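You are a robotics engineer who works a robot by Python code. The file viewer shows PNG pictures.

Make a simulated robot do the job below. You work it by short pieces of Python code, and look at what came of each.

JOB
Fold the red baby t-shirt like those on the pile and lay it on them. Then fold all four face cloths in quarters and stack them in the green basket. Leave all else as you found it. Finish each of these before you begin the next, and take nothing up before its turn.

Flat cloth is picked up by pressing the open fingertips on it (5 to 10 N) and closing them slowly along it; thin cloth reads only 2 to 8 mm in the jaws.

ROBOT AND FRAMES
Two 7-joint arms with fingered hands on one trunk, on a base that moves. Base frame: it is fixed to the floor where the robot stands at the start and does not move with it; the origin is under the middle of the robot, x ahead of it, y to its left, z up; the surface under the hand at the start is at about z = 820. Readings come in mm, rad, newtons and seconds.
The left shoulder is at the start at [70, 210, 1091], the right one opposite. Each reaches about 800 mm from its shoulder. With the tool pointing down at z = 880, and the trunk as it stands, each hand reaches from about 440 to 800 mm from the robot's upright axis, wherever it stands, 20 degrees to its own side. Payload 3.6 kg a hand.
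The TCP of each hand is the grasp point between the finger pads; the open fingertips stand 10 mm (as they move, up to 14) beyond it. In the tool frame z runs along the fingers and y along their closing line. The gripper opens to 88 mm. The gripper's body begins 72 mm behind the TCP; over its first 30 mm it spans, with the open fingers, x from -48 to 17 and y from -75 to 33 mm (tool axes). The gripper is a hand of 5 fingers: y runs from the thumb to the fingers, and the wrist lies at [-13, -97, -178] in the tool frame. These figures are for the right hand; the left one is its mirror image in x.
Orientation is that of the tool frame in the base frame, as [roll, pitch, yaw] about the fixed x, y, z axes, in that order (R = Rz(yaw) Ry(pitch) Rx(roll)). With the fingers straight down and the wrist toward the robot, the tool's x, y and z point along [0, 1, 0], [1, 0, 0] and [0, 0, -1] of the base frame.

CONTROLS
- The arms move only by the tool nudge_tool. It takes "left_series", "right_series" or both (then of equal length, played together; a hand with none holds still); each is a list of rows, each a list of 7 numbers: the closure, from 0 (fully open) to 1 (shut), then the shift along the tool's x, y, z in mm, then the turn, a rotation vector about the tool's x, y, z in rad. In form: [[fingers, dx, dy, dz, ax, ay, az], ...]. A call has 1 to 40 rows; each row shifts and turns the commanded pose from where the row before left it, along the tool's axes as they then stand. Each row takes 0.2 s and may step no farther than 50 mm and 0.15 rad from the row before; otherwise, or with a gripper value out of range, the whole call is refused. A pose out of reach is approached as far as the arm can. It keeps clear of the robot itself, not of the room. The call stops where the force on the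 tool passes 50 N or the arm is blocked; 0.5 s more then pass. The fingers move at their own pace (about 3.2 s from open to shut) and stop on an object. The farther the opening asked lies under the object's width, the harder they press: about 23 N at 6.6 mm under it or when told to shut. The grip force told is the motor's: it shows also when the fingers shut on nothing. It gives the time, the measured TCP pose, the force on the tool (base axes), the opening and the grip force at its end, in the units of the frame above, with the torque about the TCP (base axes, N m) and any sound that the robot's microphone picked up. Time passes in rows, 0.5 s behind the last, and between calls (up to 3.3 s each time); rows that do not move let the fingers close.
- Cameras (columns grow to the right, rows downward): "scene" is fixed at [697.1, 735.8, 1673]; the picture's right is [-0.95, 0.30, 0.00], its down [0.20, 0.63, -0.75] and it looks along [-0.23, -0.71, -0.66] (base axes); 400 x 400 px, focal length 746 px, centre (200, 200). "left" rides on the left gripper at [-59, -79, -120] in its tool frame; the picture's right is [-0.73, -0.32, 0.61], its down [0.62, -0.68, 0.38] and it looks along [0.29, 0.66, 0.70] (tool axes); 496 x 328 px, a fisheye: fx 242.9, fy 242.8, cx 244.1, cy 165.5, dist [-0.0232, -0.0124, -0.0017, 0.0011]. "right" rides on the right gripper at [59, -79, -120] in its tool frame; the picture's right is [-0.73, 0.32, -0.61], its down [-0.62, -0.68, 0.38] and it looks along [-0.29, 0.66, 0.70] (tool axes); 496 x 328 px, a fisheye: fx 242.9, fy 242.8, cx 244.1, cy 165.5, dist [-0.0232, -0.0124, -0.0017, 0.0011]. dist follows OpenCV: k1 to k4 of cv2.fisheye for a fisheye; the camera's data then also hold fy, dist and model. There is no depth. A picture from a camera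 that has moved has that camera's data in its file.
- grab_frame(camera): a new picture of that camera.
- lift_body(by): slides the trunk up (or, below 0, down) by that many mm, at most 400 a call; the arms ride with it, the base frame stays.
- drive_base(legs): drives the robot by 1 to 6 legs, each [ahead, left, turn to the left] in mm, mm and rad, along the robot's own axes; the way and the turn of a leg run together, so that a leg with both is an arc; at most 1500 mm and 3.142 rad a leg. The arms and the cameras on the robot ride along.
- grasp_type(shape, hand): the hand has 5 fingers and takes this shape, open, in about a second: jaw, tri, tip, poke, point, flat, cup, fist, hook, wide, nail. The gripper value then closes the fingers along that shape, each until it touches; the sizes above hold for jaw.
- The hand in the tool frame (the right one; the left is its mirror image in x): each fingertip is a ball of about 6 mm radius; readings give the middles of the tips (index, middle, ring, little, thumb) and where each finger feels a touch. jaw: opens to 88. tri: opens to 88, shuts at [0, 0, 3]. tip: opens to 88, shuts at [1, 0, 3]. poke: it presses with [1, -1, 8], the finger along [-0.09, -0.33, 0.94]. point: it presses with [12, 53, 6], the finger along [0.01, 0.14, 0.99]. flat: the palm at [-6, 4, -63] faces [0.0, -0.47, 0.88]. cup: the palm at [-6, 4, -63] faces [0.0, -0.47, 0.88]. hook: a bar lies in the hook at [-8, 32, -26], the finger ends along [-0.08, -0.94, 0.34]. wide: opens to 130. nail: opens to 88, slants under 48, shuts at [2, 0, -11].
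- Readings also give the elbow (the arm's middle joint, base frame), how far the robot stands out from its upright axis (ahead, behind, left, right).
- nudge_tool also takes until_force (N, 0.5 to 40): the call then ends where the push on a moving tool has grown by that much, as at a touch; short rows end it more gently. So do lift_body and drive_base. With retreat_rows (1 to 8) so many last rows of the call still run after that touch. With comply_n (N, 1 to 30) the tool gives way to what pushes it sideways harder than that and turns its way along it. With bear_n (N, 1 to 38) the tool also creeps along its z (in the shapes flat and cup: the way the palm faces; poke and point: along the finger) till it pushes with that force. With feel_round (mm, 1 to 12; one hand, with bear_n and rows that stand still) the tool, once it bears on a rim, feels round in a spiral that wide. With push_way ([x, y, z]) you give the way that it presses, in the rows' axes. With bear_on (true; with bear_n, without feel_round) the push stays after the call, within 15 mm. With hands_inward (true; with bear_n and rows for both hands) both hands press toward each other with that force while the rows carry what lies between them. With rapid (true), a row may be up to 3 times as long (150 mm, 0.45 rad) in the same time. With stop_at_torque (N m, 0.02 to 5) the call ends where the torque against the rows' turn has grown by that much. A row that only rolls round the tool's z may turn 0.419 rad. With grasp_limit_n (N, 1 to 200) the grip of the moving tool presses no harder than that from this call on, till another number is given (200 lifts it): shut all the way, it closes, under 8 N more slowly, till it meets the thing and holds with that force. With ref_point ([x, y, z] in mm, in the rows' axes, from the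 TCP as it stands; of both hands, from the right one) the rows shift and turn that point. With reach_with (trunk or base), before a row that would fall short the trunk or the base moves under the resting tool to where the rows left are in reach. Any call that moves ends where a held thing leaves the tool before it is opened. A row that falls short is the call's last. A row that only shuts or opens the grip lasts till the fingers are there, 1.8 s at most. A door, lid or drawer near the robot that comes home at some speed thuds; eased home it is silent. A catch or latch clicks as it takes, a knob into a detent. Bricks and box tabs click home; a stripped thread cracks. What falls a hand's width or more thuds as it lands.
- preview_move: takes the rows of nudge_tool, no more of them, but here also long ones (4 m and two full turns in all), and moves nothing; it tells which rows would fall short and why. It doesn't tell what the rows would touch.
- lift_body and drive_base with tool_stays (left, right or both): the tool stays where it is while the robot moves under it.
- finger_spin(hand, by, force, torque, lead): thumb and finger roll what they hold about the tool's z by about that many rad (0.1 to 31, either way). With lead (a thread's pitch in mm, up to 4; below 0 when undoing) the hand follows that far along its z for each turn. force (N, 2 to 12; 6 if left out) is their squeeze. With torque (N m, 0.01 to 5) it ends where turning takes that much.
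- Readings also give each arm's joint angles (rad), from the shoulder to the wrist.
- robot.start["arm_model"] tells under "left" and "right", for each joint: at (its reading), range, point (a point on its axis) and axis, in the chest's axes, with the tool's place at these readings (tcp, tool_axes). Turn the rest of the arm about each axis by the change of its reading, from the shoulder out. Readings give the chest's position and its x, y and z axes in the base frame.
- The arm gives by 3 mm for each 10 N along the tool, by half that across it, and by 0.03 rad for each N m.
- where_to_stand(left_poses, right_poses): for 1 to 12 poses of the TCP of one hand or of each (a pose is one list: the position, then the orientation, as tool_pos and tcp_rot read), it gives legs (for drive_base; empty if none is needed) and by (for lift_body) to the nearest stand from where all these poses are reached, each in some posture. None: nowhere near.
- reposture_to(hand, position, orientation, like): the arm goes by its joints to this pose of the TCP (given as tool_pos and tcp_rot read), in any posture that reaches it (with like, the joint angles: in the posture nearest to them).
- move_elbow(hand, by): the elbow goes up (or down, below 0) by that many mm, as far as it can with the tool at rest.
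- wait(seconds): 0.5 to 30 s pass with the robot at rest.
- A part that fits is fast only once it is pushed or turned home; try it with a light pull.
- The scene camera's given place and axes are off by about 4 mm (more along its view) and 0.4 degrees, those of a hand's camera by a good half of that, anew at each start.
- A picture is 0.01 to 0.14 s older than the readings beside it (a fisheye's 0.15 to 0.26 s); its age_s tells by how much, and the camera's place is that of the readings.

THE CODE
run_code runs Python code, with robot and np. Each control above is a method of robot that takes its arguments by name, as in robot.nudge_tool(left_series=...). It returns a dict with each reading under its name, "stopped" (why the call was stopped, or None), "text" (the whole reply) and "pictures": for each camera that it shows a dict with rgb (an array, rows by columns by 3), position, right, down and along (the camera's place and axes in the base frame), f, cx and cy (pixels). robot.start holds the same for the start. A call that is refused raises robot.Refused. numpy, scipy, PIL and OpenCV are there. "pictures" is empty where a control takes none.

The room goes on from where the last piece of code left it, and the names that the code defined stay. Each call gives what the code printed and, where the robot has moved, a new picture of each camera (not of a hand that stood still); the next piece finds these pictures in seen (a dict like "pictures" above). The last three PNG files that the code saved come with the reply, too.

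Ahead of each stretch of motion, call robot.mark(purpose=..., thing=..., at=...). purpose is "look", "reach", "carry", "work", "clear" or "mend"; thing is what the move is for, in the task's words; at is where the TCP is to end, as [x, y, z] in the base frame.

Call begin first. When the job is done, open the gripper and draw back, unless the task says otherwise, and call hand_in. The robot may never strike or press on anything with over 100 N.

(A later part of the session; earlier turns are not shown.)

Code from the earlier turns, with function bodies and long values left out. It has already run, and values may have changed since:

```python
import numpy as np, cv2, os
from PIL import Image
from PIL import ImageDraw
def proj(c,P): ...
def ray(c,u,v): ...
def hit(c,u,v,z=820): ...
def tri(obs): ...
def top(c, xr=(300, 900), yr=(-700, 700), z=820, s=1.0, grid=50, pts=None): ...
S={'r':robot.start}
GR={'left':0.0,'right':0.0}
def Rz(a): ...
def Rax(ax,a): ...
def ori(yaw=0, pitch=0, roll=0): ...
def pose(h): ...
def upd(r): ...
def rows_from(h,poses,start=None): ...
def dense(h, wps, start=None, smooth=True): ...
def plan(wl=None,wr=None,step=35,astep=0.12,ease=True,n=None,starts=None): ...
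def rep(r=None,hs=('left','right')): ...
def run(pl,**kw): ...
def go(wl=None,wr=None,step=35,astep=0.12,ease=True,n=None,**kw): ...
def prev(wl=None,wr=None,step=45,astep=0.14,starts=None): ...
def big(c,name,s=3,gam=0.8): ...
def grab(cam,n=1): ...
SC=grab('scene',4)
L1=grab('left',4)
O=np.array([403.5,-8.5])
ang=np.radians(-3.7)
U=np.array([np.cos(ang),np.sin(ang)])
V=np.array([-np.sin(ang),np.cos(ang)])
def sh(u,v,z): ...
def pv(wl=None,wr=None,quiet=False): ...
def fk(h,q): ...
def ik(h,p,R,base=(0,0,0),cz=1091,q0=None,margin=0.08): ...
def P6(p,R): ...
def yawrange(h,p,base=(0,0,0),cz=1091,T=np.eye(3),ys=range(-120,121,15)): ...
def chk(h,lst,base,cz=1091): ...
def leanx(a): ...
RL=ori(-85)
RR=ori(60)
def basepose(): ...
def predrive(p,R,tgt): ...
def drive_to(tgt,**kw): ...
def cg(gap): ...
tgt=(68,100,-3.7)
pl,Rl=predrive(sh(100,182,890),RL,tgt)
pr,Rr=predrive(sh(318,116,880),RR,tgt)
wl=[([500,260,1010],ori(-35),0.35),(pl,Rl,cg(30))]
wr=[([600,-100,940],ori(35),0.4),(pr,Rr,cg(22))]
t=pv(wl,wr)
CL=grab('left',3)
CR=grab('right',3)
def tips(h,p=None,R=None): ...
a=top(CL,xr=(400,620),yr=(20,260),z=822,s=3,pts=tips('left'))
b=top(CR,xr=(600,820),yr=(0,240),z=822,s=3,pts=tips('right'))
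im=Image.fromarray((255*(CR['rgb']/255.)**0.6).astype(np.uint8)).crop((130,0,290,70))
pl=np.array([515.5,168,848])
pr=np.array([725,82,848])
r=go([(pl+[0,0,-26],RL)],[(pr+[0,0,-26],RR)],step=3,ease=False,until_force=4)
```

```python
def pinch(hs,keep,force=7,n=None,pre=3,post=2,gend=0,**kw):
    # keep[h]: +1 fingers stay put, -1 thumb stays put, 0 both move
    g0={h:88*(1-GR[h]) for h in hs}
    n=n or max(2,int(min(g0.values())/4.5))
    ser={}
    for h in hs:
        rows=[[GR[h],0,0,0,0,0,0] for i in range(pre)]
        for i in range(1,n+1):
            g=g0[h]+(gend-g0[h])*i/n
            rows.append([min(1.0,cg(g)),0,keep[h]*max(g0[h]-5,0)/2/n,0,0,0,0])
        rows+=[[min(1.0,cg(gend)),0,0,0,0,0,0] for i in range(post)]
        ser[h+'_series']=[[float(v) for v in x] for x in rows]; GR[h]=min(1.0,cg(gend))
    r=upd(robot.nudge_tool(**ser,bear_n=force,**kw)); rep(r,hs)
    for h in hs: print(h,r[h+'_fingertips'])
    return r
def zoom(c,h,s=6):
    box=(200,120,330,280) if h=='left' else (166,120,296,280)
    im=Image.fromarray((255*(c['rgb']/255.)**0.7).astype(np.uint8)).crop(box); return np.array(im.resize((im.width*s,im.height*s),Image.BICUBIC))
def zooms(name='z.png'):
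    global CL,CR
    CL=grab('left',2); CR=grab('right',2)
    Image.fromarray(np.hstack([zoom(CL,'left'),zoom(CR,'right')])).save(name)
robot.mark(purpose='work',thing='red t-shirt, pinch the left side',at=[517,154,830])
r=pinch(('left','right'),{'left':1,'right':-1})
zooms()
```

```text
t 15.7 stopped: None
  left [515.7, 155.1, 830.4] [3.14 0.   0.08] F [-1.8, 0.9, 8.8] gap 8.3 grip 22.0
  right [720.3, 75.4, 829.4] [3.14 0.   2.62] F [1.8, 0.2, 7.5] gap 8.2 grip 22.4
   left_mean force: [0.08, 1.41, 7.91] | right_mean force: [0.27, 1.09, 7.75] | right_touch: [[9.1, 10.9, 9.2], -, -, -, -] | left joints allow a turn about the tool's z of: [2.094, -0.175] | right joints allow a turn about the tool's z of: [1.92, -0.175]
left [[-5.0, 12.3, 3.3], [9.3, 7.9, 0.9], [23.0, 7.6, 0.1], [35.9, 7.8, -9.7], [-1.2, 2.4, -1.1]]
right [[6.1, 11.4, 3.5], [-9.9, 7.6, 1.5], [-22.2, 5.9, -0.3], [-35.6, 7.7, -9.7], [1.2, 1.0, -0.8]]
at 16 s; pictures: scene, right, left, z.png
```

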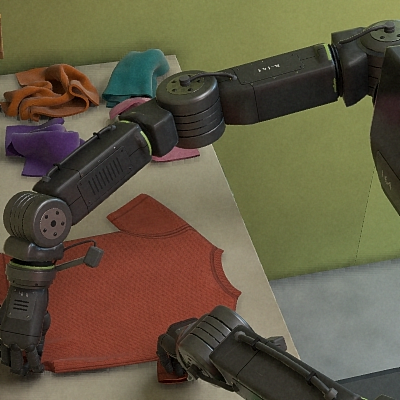

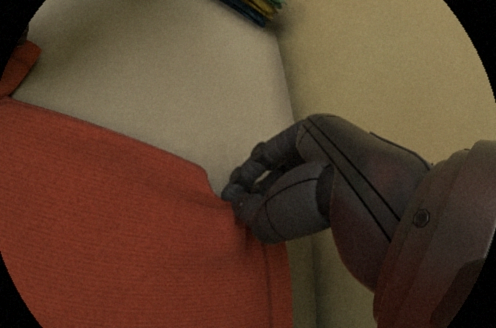

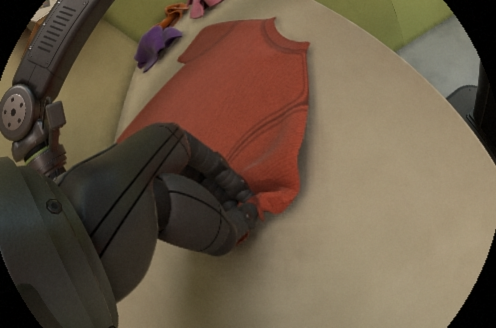

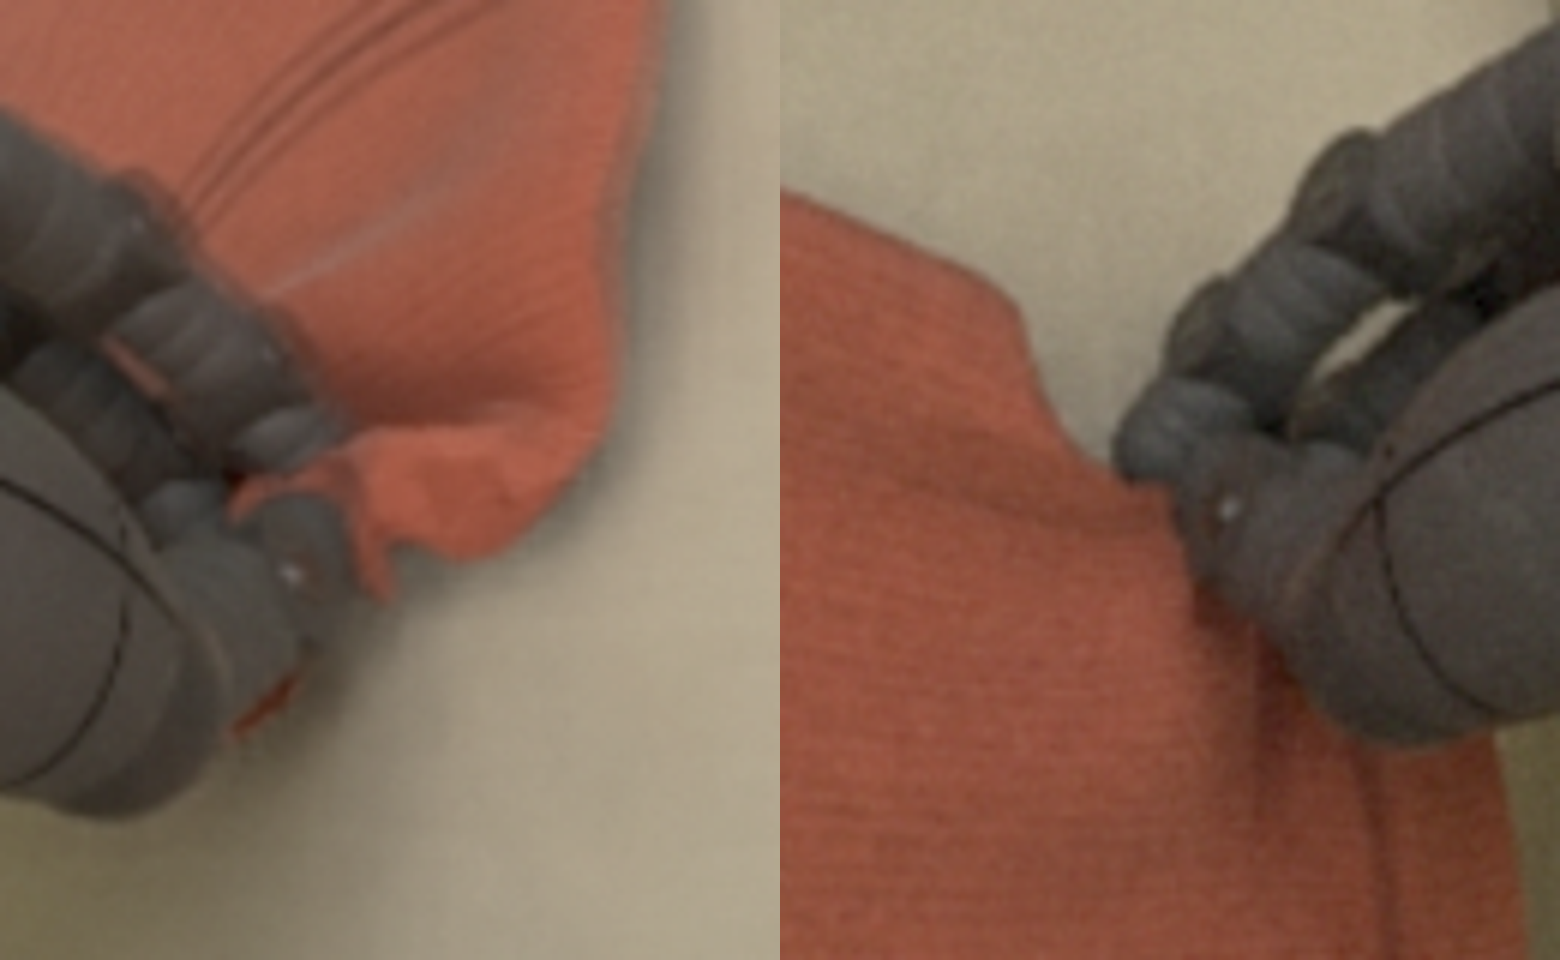

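```python
SC0=SC
SC=grab('scene',3)
outl=[(763.5,103),(747,-166),(405,38),(400.5,-53),(560,117),(544,-151),(578,149),(510,200),(557,-192),(485,-230)]
top(SC,xr=(350,800),yr=(-260,240),z=822,s=2.5,pts=outl).save('a.png')
a=top(CL,xr=(380,620),yr=(-60,240),z=822,s=2.5,pts=outl); b=top(CR,xr=(560,800),yr=(-60,240),z=822,s=2.5,pts=outl)
Image.fromarray(np.hstack([np.array(a),np.array(b)])).save('b.png')
```

```text
at 16 s; pictures: a.png, b.png
```

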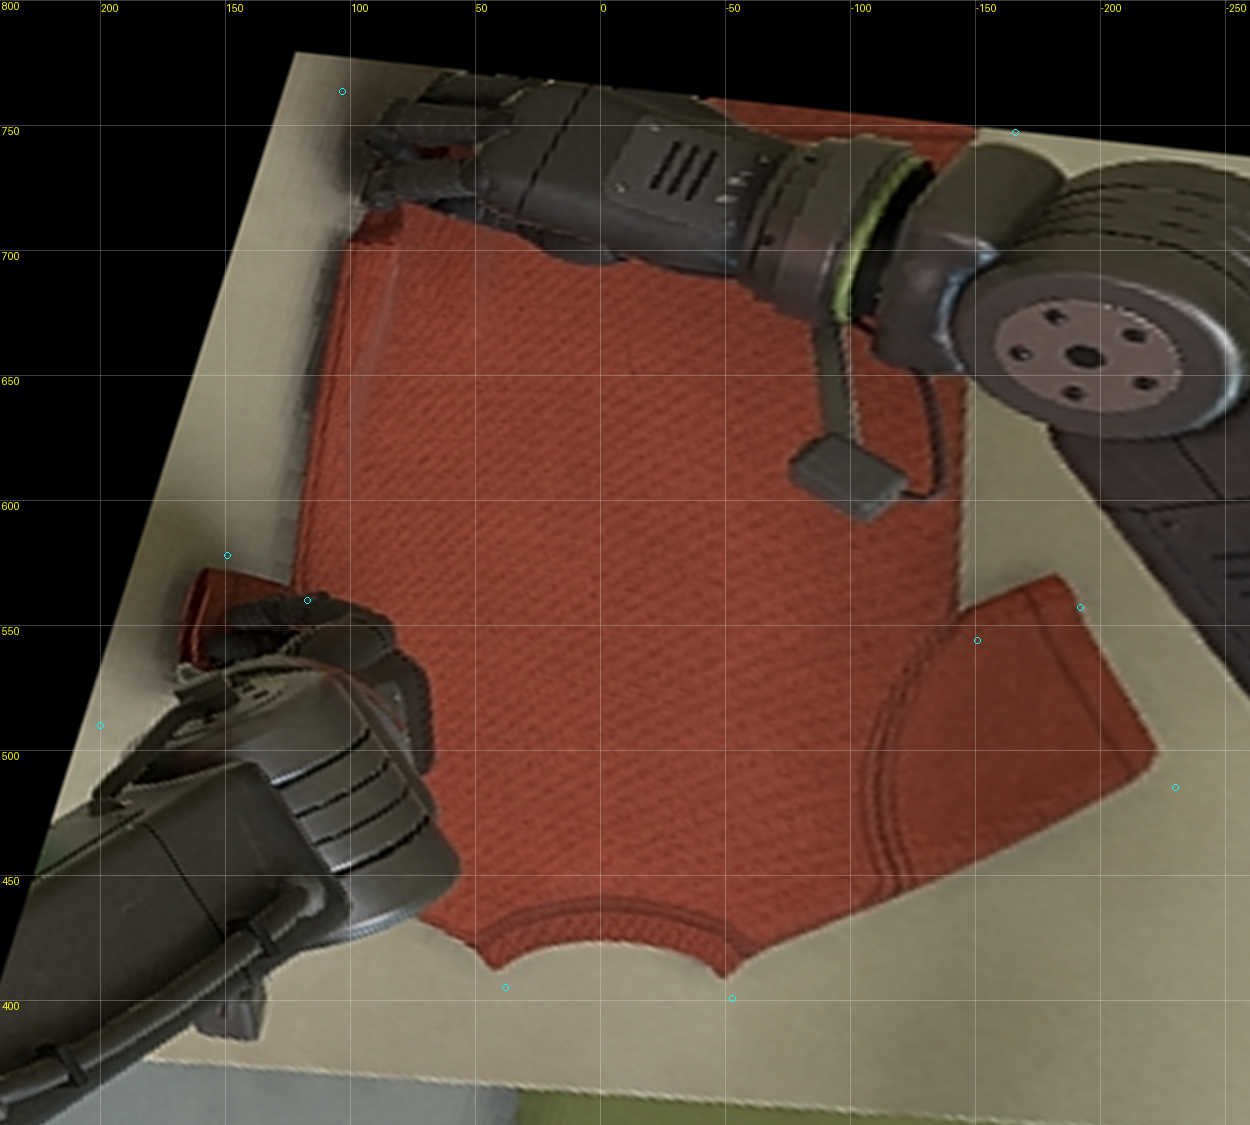

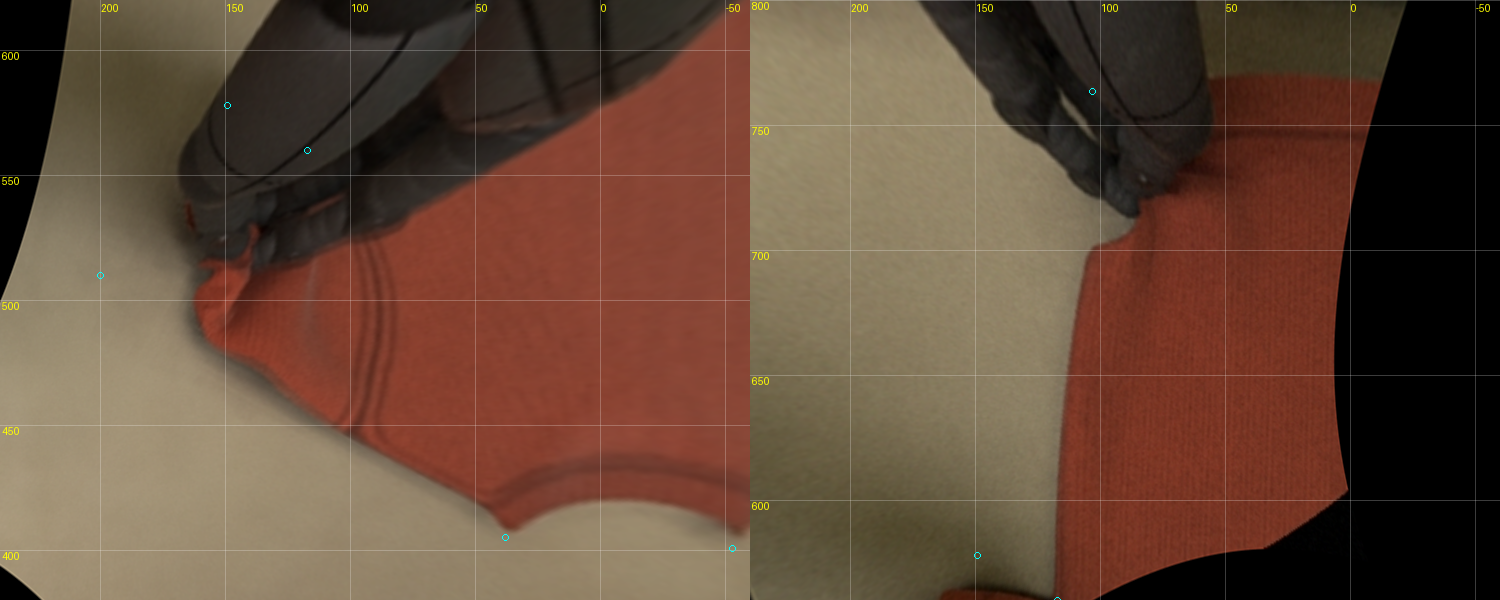

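```python
def setframe(o,a):
    global O,ang,U,V
    O=np.array(o,float); ang=np.radians(a); U=np.array([np.cos(ang),np.sin(ang)]); V=np.array([-np.sin(ang),np.cos(ang)])
def uv(p): d=np.array(p[:2])-O; return np.array([d@U,d@V])
setframe((411,-5),-2.0)
PO=np.array([0,6.5,0.])  # pinch point in the tool frame
def pinchpt(h): p,R=pose(h); return p+R@PO
def arc(h,v1,z1,H,lean,fr,u1=None,start=None):
    p0,Rs=start
    u0,v0=uv(p0); u1=u0 if u1 is None else u1
    out=[]
    for f in fr:
        th=np.pi*f; w=(1-np.cos(th))/2; w=0.7*w+0.3*f
        R=leanx(lean*f)@Rs
        z=p0[2]+(z1-p0[2])*w+H*np.sin(th)
        out.append((sh(u0+(u1-u0)*w,v0+(v1-v0)*w,z)-R@PO,R,None))
    return out
stL=(pinchpt('left'),pose('left')[1]); stR=(pinchpt('right'),pose('right')[1])
print(uv(stL[0]),uv(stR[0]))
fr=np.linspace(0,1,13)[1:]
AL=arc('left',-4,840,66,25,fr,start=stL); AR=arc('right',52,840,24,30,fr,start=stR)
print(pv(AL,AR))
robot.mark(purpose='work',thing='red t-shirt, fold the left side in',at=[float(v) for v in AL[-1][0]])
go(AL[:8],AR[:8],step=16)
zooms()
```

```text
[ 99.8198709  157.20244655] [309.35701346  96.88455049]
every row is in reach
every row is in reach
t 19.9 stopped: None
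  left [512.9, 37.6, 892.0] [-2.86 -0.03  0.08] F [-0.9, 0.2, -0.8] gap 2.4 grip 22.8
  right [719.6, 43.0, 851.9] [ 2.83 -0.16  2.64] F [0.8, 0.1, -1.1] gap 3.6 grip 22.1
   left joints allow a turn about the tool's z of: [1.047, -1.92] | right joints allow a turn about the tool's z of: [0.524, -0.349]
at 20 s; pictures: scene, right, left, z.png
```

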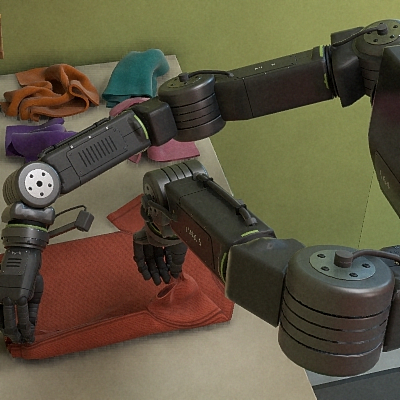

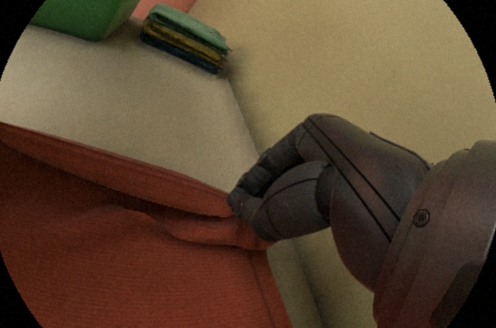

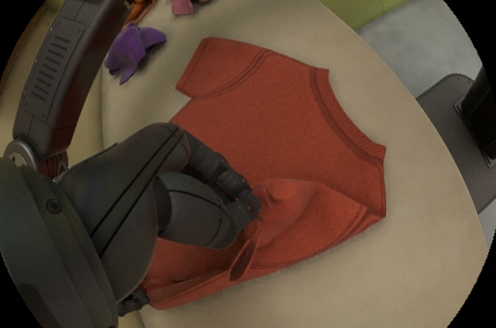

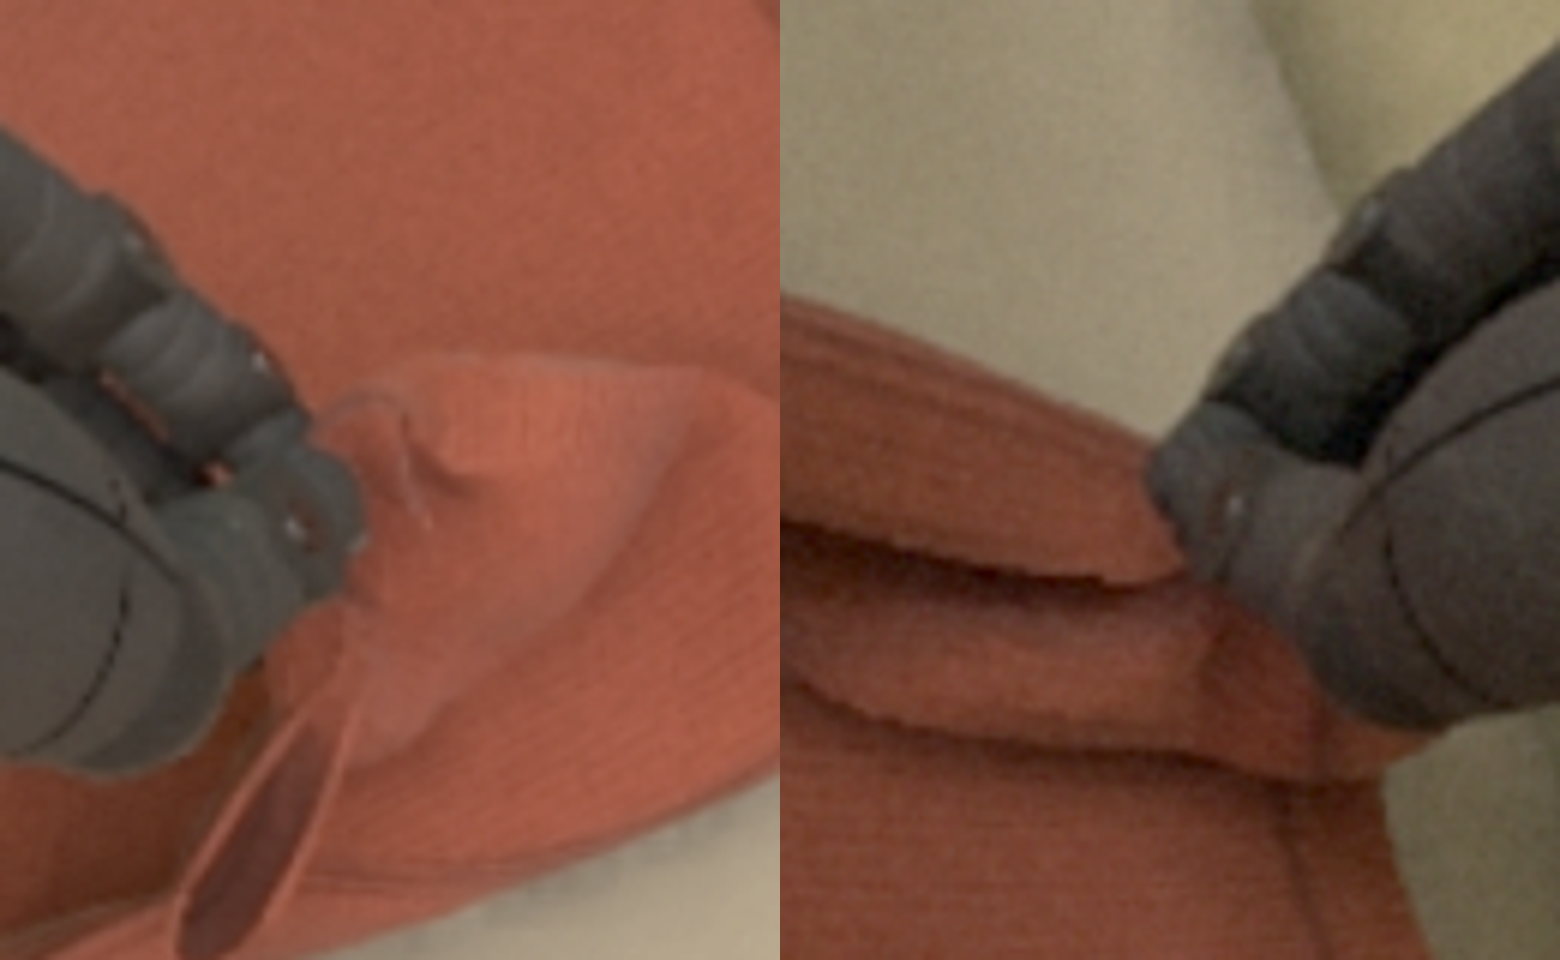

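```python
def crop(c,box,s,gam=0.7):
    im=Image.fromarray((255*(c['rgb']/255.)**gam).astype(np.uint8)).crop(box); return im.resize((int(im.width*s),int(im.height*s)),Image.BICUBIC)
SC=grab('scene',3)
crop(SC,(0,170,270,400),5).save('a.png'); crop(CR,(0,0,330,328),4,0.6).save('b.png'); crop(CL,(100,20,420,328),4).save('c.png')
print(S['r']['left_fingertips'],S['r']['right_fingertips'])
```

```text
[[-2.6, 14.1, 4.0], [8.6, 0.6, 0.1], [23.5, 3.1, -0.2], [37.0, 4.0, -10.4], [-5.1, 5.5, -3.3]] [[2.3, 8.1, 2.9], [-8.2, 9.2, 2.6], [-24.2, 4.0, 1.2], [-36.5, 6.1, -9.4], [-0.7, 5.1, -2.7]]
at 20 s; pictures: a.png, b.png, c.png
```

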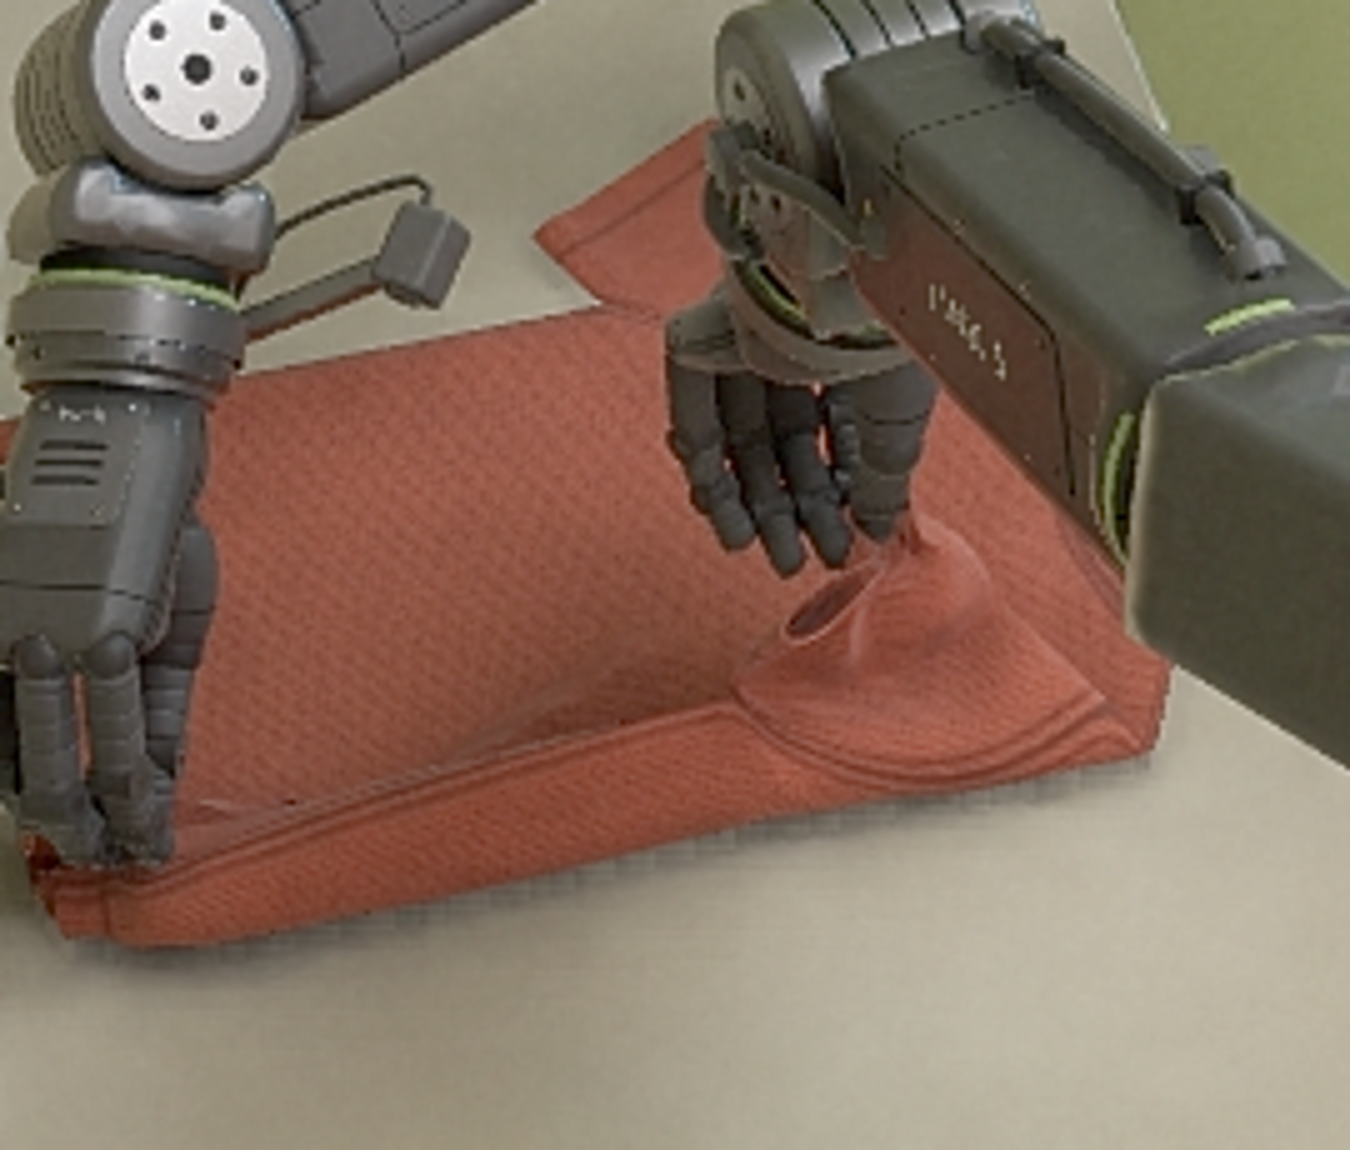

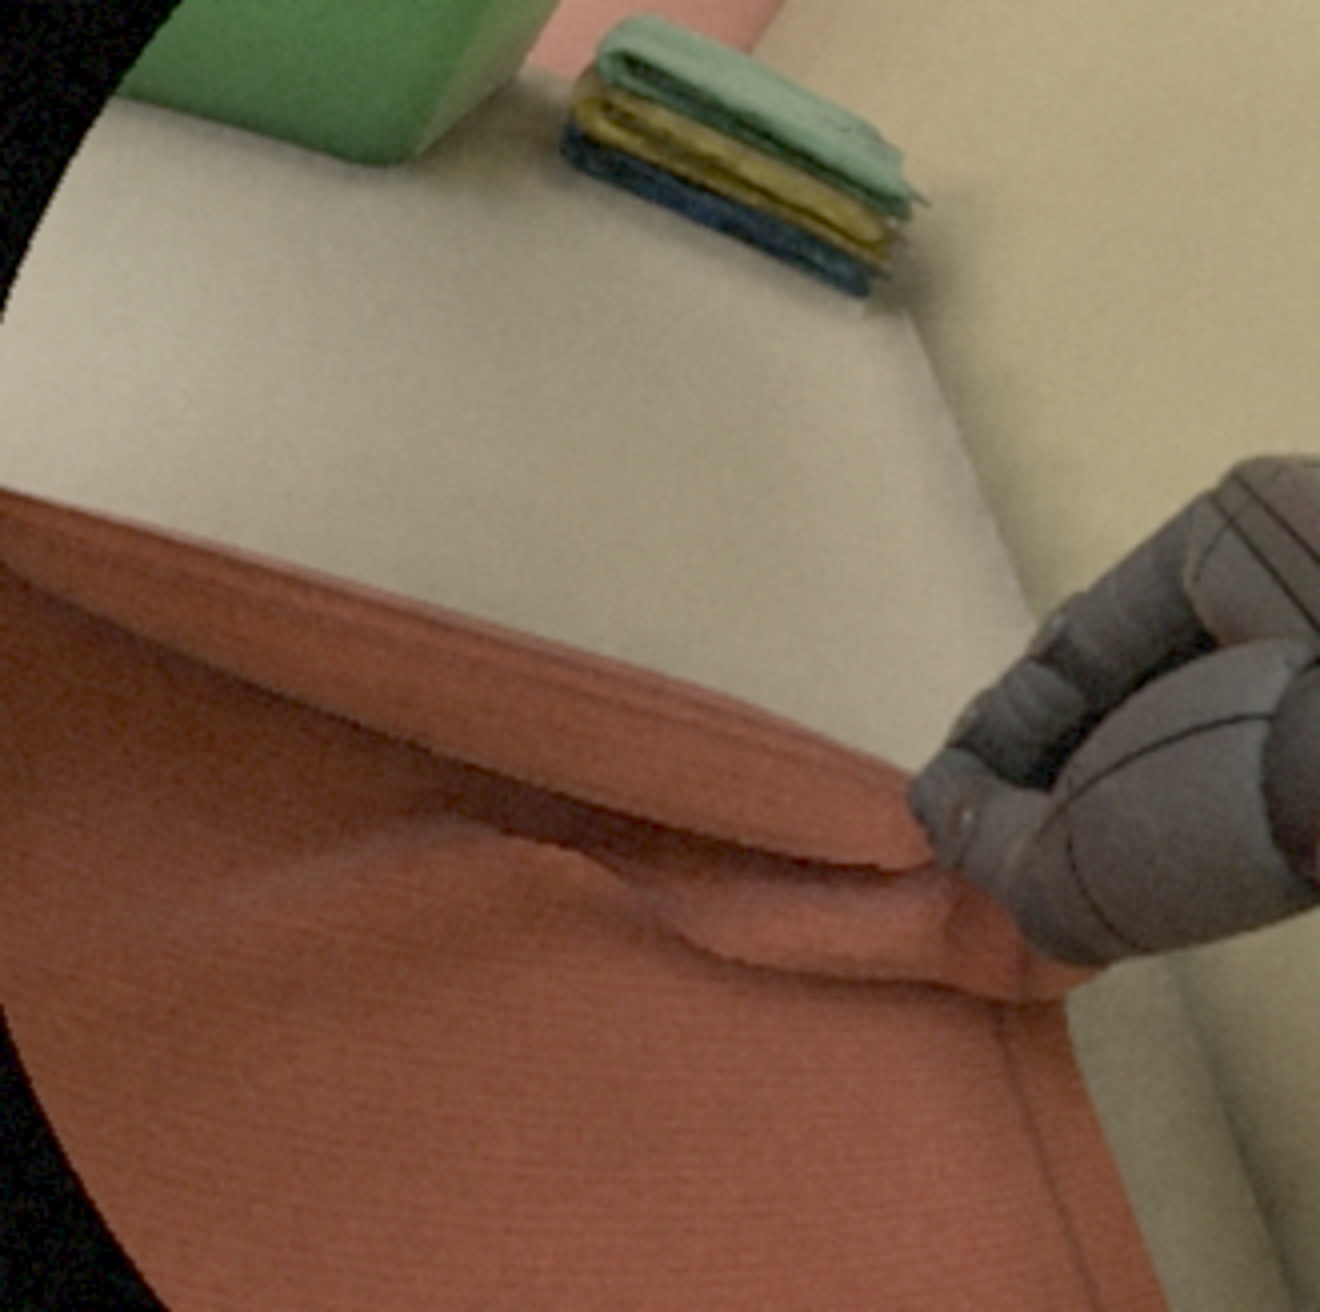

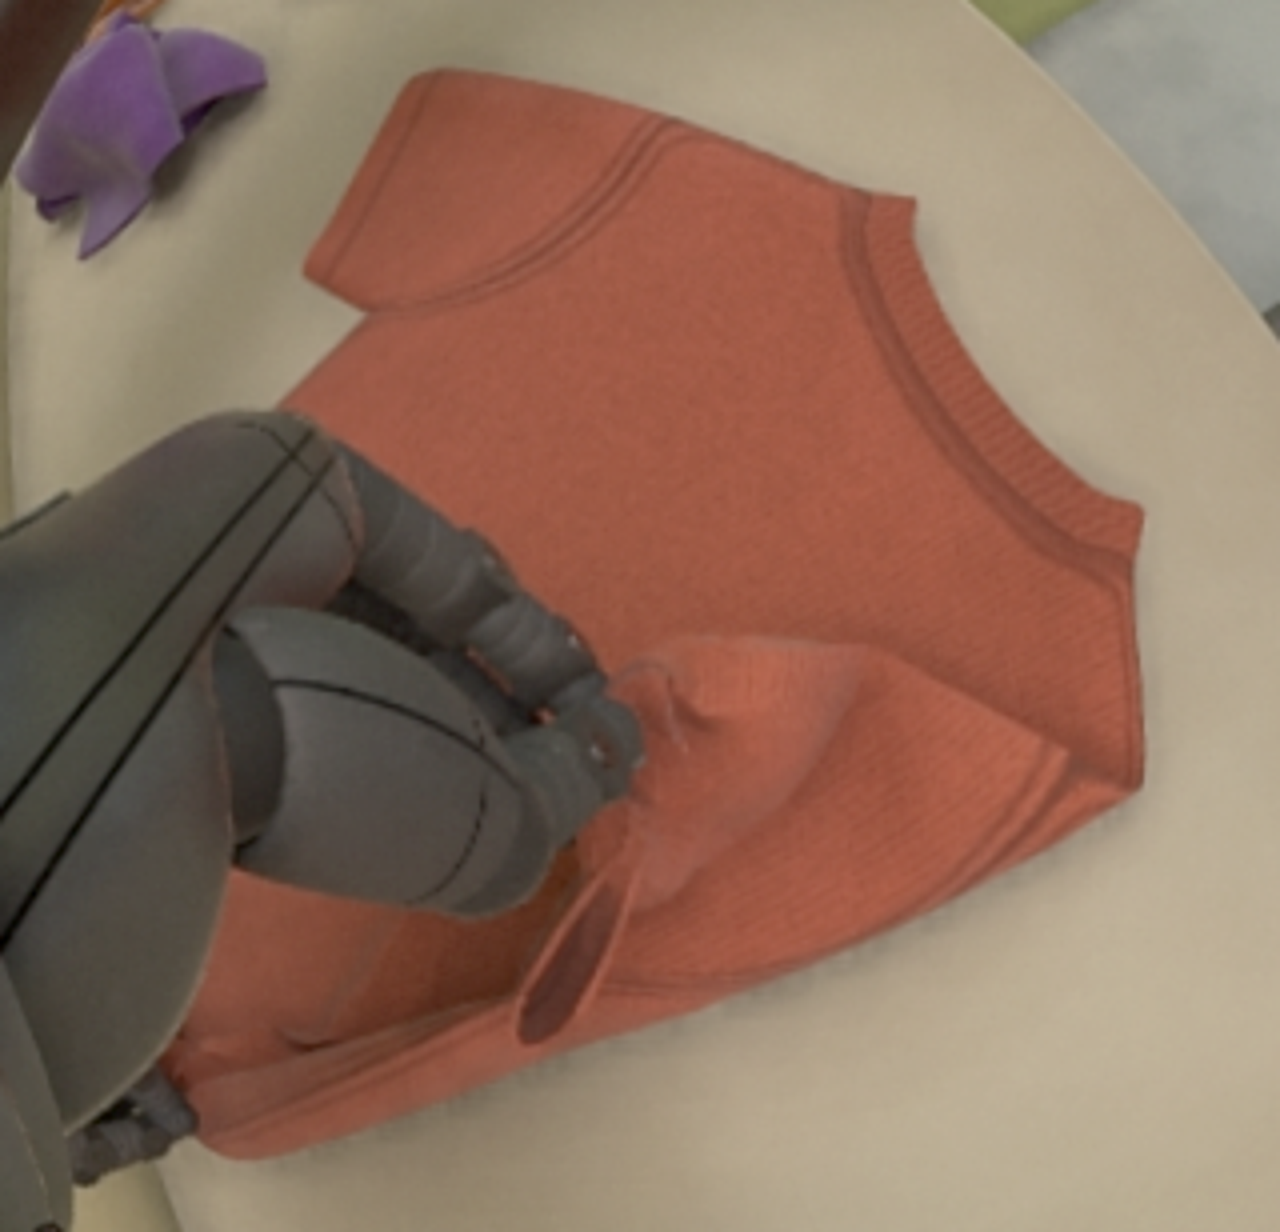

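```python
CRp=CR
for nm,a,b in (('near right',(447.5,183.7),(151,12)),('shoulder right',(430.6,87.3),(226,48)),('neck r?',(406.2,80.2),(232,51)),('neck r??',(406.2,80.2),(226,39)),('neck l?',(356,89.7),(226,39)),('neck l??',(356,89.7),(221,33)),('yellow corner',(450.5,187),(144,27))):
    print(nm,*[np.round(x) for x in tri([(L1,*a),(CR,*b)])])
for z in (865,875,885):
    print(z,[hit(L1,u/8+320,v/8+65,z)[:2].round() for u,v in ((1020,950),(885,178),(690,122),(290,198),(172,310),(215,1040),(560,1060),(975,450),(195,600))])
print('blue bottom',hit(CR,141,41).round(),hit(CR,216,74).round(),'basket bottom',hit(CR,97,41).round(),hit(CR,30,24).round())
# side elevation of the pile
def elev(c,y,xr,zr,s=4):
    X=xr[0]+(np.arange(int((xr[1]-xr[0])*s))+.5)/s; Z=zr[1]-(np.arange(int((zr[1]-zr[0])*s))+.5)/s
    P=np.stack([np.repeat(X[None],len(Z),0),np.full((len(Z),len(X)),y,float),np.repeat(Z[:,None],len(X),1)],-1)
    u=proj(c,P).astype(np.float32); im=Image.fromarray((255*(cv2.remap(c['rgb'],u[...,0],u[...,1],cv2.INTER_CUBIC)/255.)**0.6).astype(np.uint8))
    d=ImageDraw.Draw(im,'RGBA')
    for x in range(int(np.ceil(xr[0]/20))*20,xr[1],20): d.line([(x-xr[0])*s,0,(x-xr[0])*s,im.height],fill=(255,255,255,50)); d.text(((x-xr[0])*s,0),str(x),fill=(255,255,0))
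    for z in range(int(np.ceil(zr[0]/20))*20,zr[1],20): d.line([0,(zr[1]-z)*s,im.width,(zr[1]-z)*s],fill=(255,255,255,50)); d.text((0,(zr[1]-z)*s),str(z),fill=(255,255,0))
    return im
elev(CR,365,(580,860),(800,940)).save('a.png')
top(SC,xr=(350,800),yr=(-260,240),z=826,s=2.5,pts=[sh(u,77,0) for u in range(0,360,50)]+[sh(0,45.5,0),sh(0,-45.5,0)]).save('b.png')
```

```text
near right [638. 374. 878.] [1. 1.]
shoulder right [780. 352. 878.] [1. 1.]
neck r? [807. 386. 873.] [0. 0.]
neck r?? [788. 390. 889.] [4. 4.]
neck l? [816. 472. 875.] [0. 0.]
neck l?? [801. 471. 884.] [4. 4.]
yellow corner [640. 365. 852.] [0. 0.]
865 [array([641., 372.]), array([789., 349.]), array([814., 384.]), array([824., 472.]), array([804., 503.]), array([653., 513.]), array([640., 454.]), array([728., 354.]), array([737., 508.])]
875 [array([638., 374.]), array([781., 352.]), array([806., 386.]), array([815., 471.]), array([796., 501.]), array([650., 510.]), array([637., 453.]), array([722., 356.]), array([731., 506.])]
885 [array([635., 376.]), array([774., 355.]), array([797., 388.]), array([806., 470.]), array([788., 499.]), array([647., 508.]), array([634., 453.]), array([716., 359.]), array([725., 503.])]
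blue bottom [648. 390. 820.] [802. 377. 820.] basket bottom [579. 320. 820.] [448. 321. 820.]
at 20 s; pictures: a.png, b.png
```

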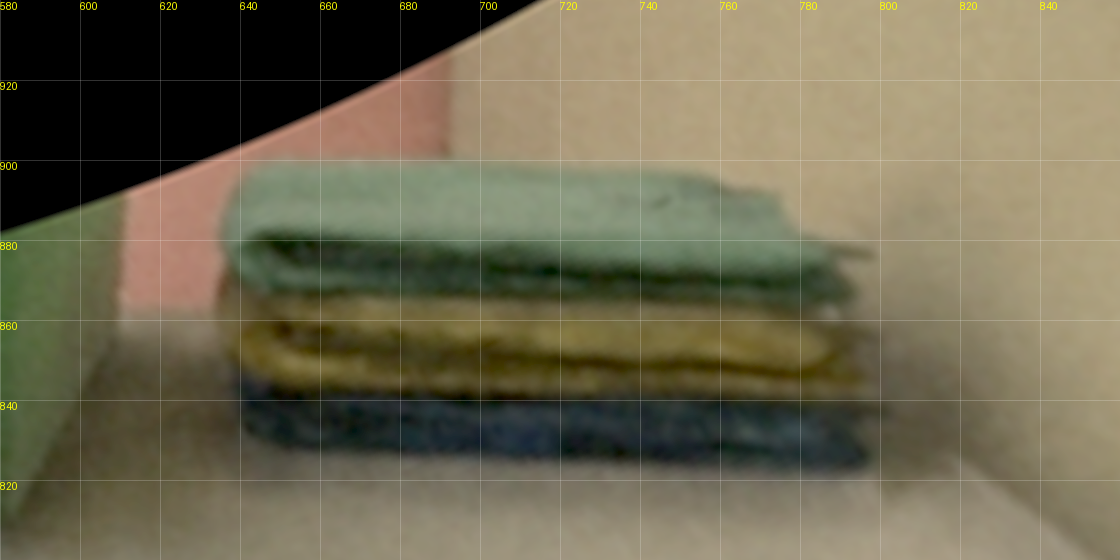

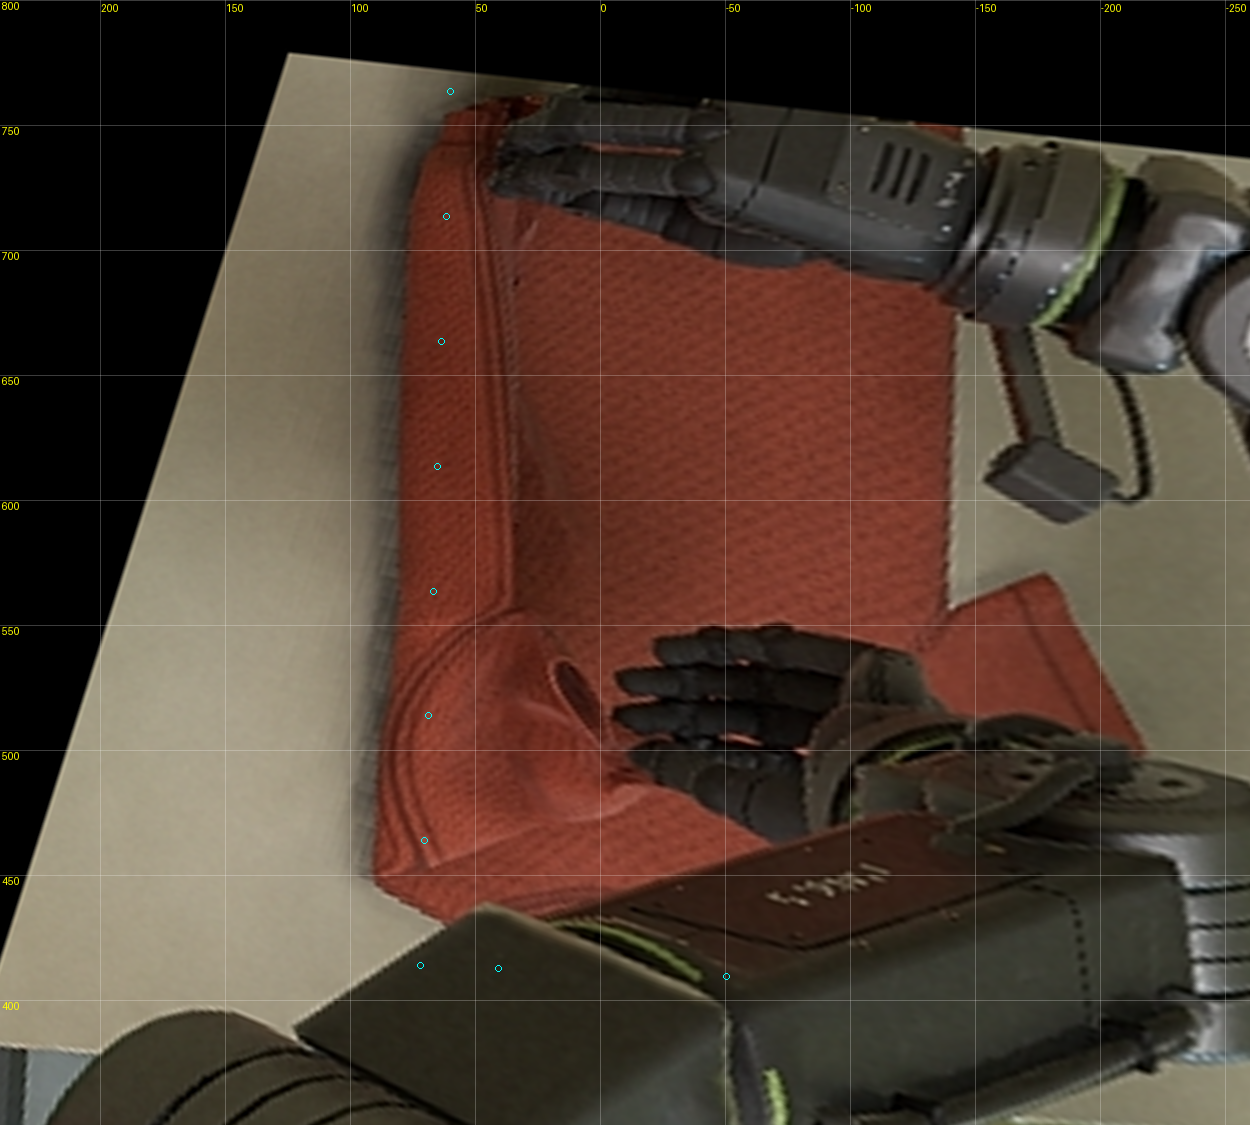

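```python
setframe((408.5,-8),-2.0)
def at(h,u,v,z,R): return (sh(u,v,z)-R@PO,R,None)
print(uv(pinchpt('left')),uv(pinchpt('right')))
RL1=leanx(30)@stL[1]; RR1=leanx(30)@stR[1]
wl=[at('left',102,10,878,leanx(22)@stL[1]),at('left',102,-12,858,leanx(27)@stL[1]),at('left',102,-22,841,RL1)]
wr=[at('right',312,42,853,leanx(24)@stR[1]),at('right',312,32,847,leanx(28)@stR[1]),at('right',312,27,841,RR1)]
if pv(wl,wr).startswith('every'):
    go(wl,wr,step=13)
    SC=grab('scene',3); zooms()
    top(SC,xr=(350,800),yr=(-260,240),z=826,s=2.5,pts=[sh(u,74,0)+[3,3.5,0] for u in range(0,360,50)]+[sh(0,45.5,0)+[3,3.5,0],sh(0,-45.5,0)+[3,3.5,0]]).save('b.png')
    crop(CR,(0,0,330,328),4,0.6).save('c.png')
```

```text
[103.50588016  43.023485  ] [312.16388152  67.22969775]
every row is in reach
t 22.2 stopped: None
  left [508.9, -28.5, 844.2] [-2.63 -0.06  0.07] F [-0.7, 0.4, -0.7] gap 2.4 grip 22.9
  right [717.4, 3.0, 838.9] [ 2.66 -0.24  2.67] F [1.7, -0.2, -1.5] gap 3.6 grip 23.2
   left joints allow a turn about the tool's z of: [0.698, -1.222] | right joints allow a turn about the tool's z of: [0.524, -0.175]
at 22 s; pictures: scene, right, left, z.png, b.png, c.png
```

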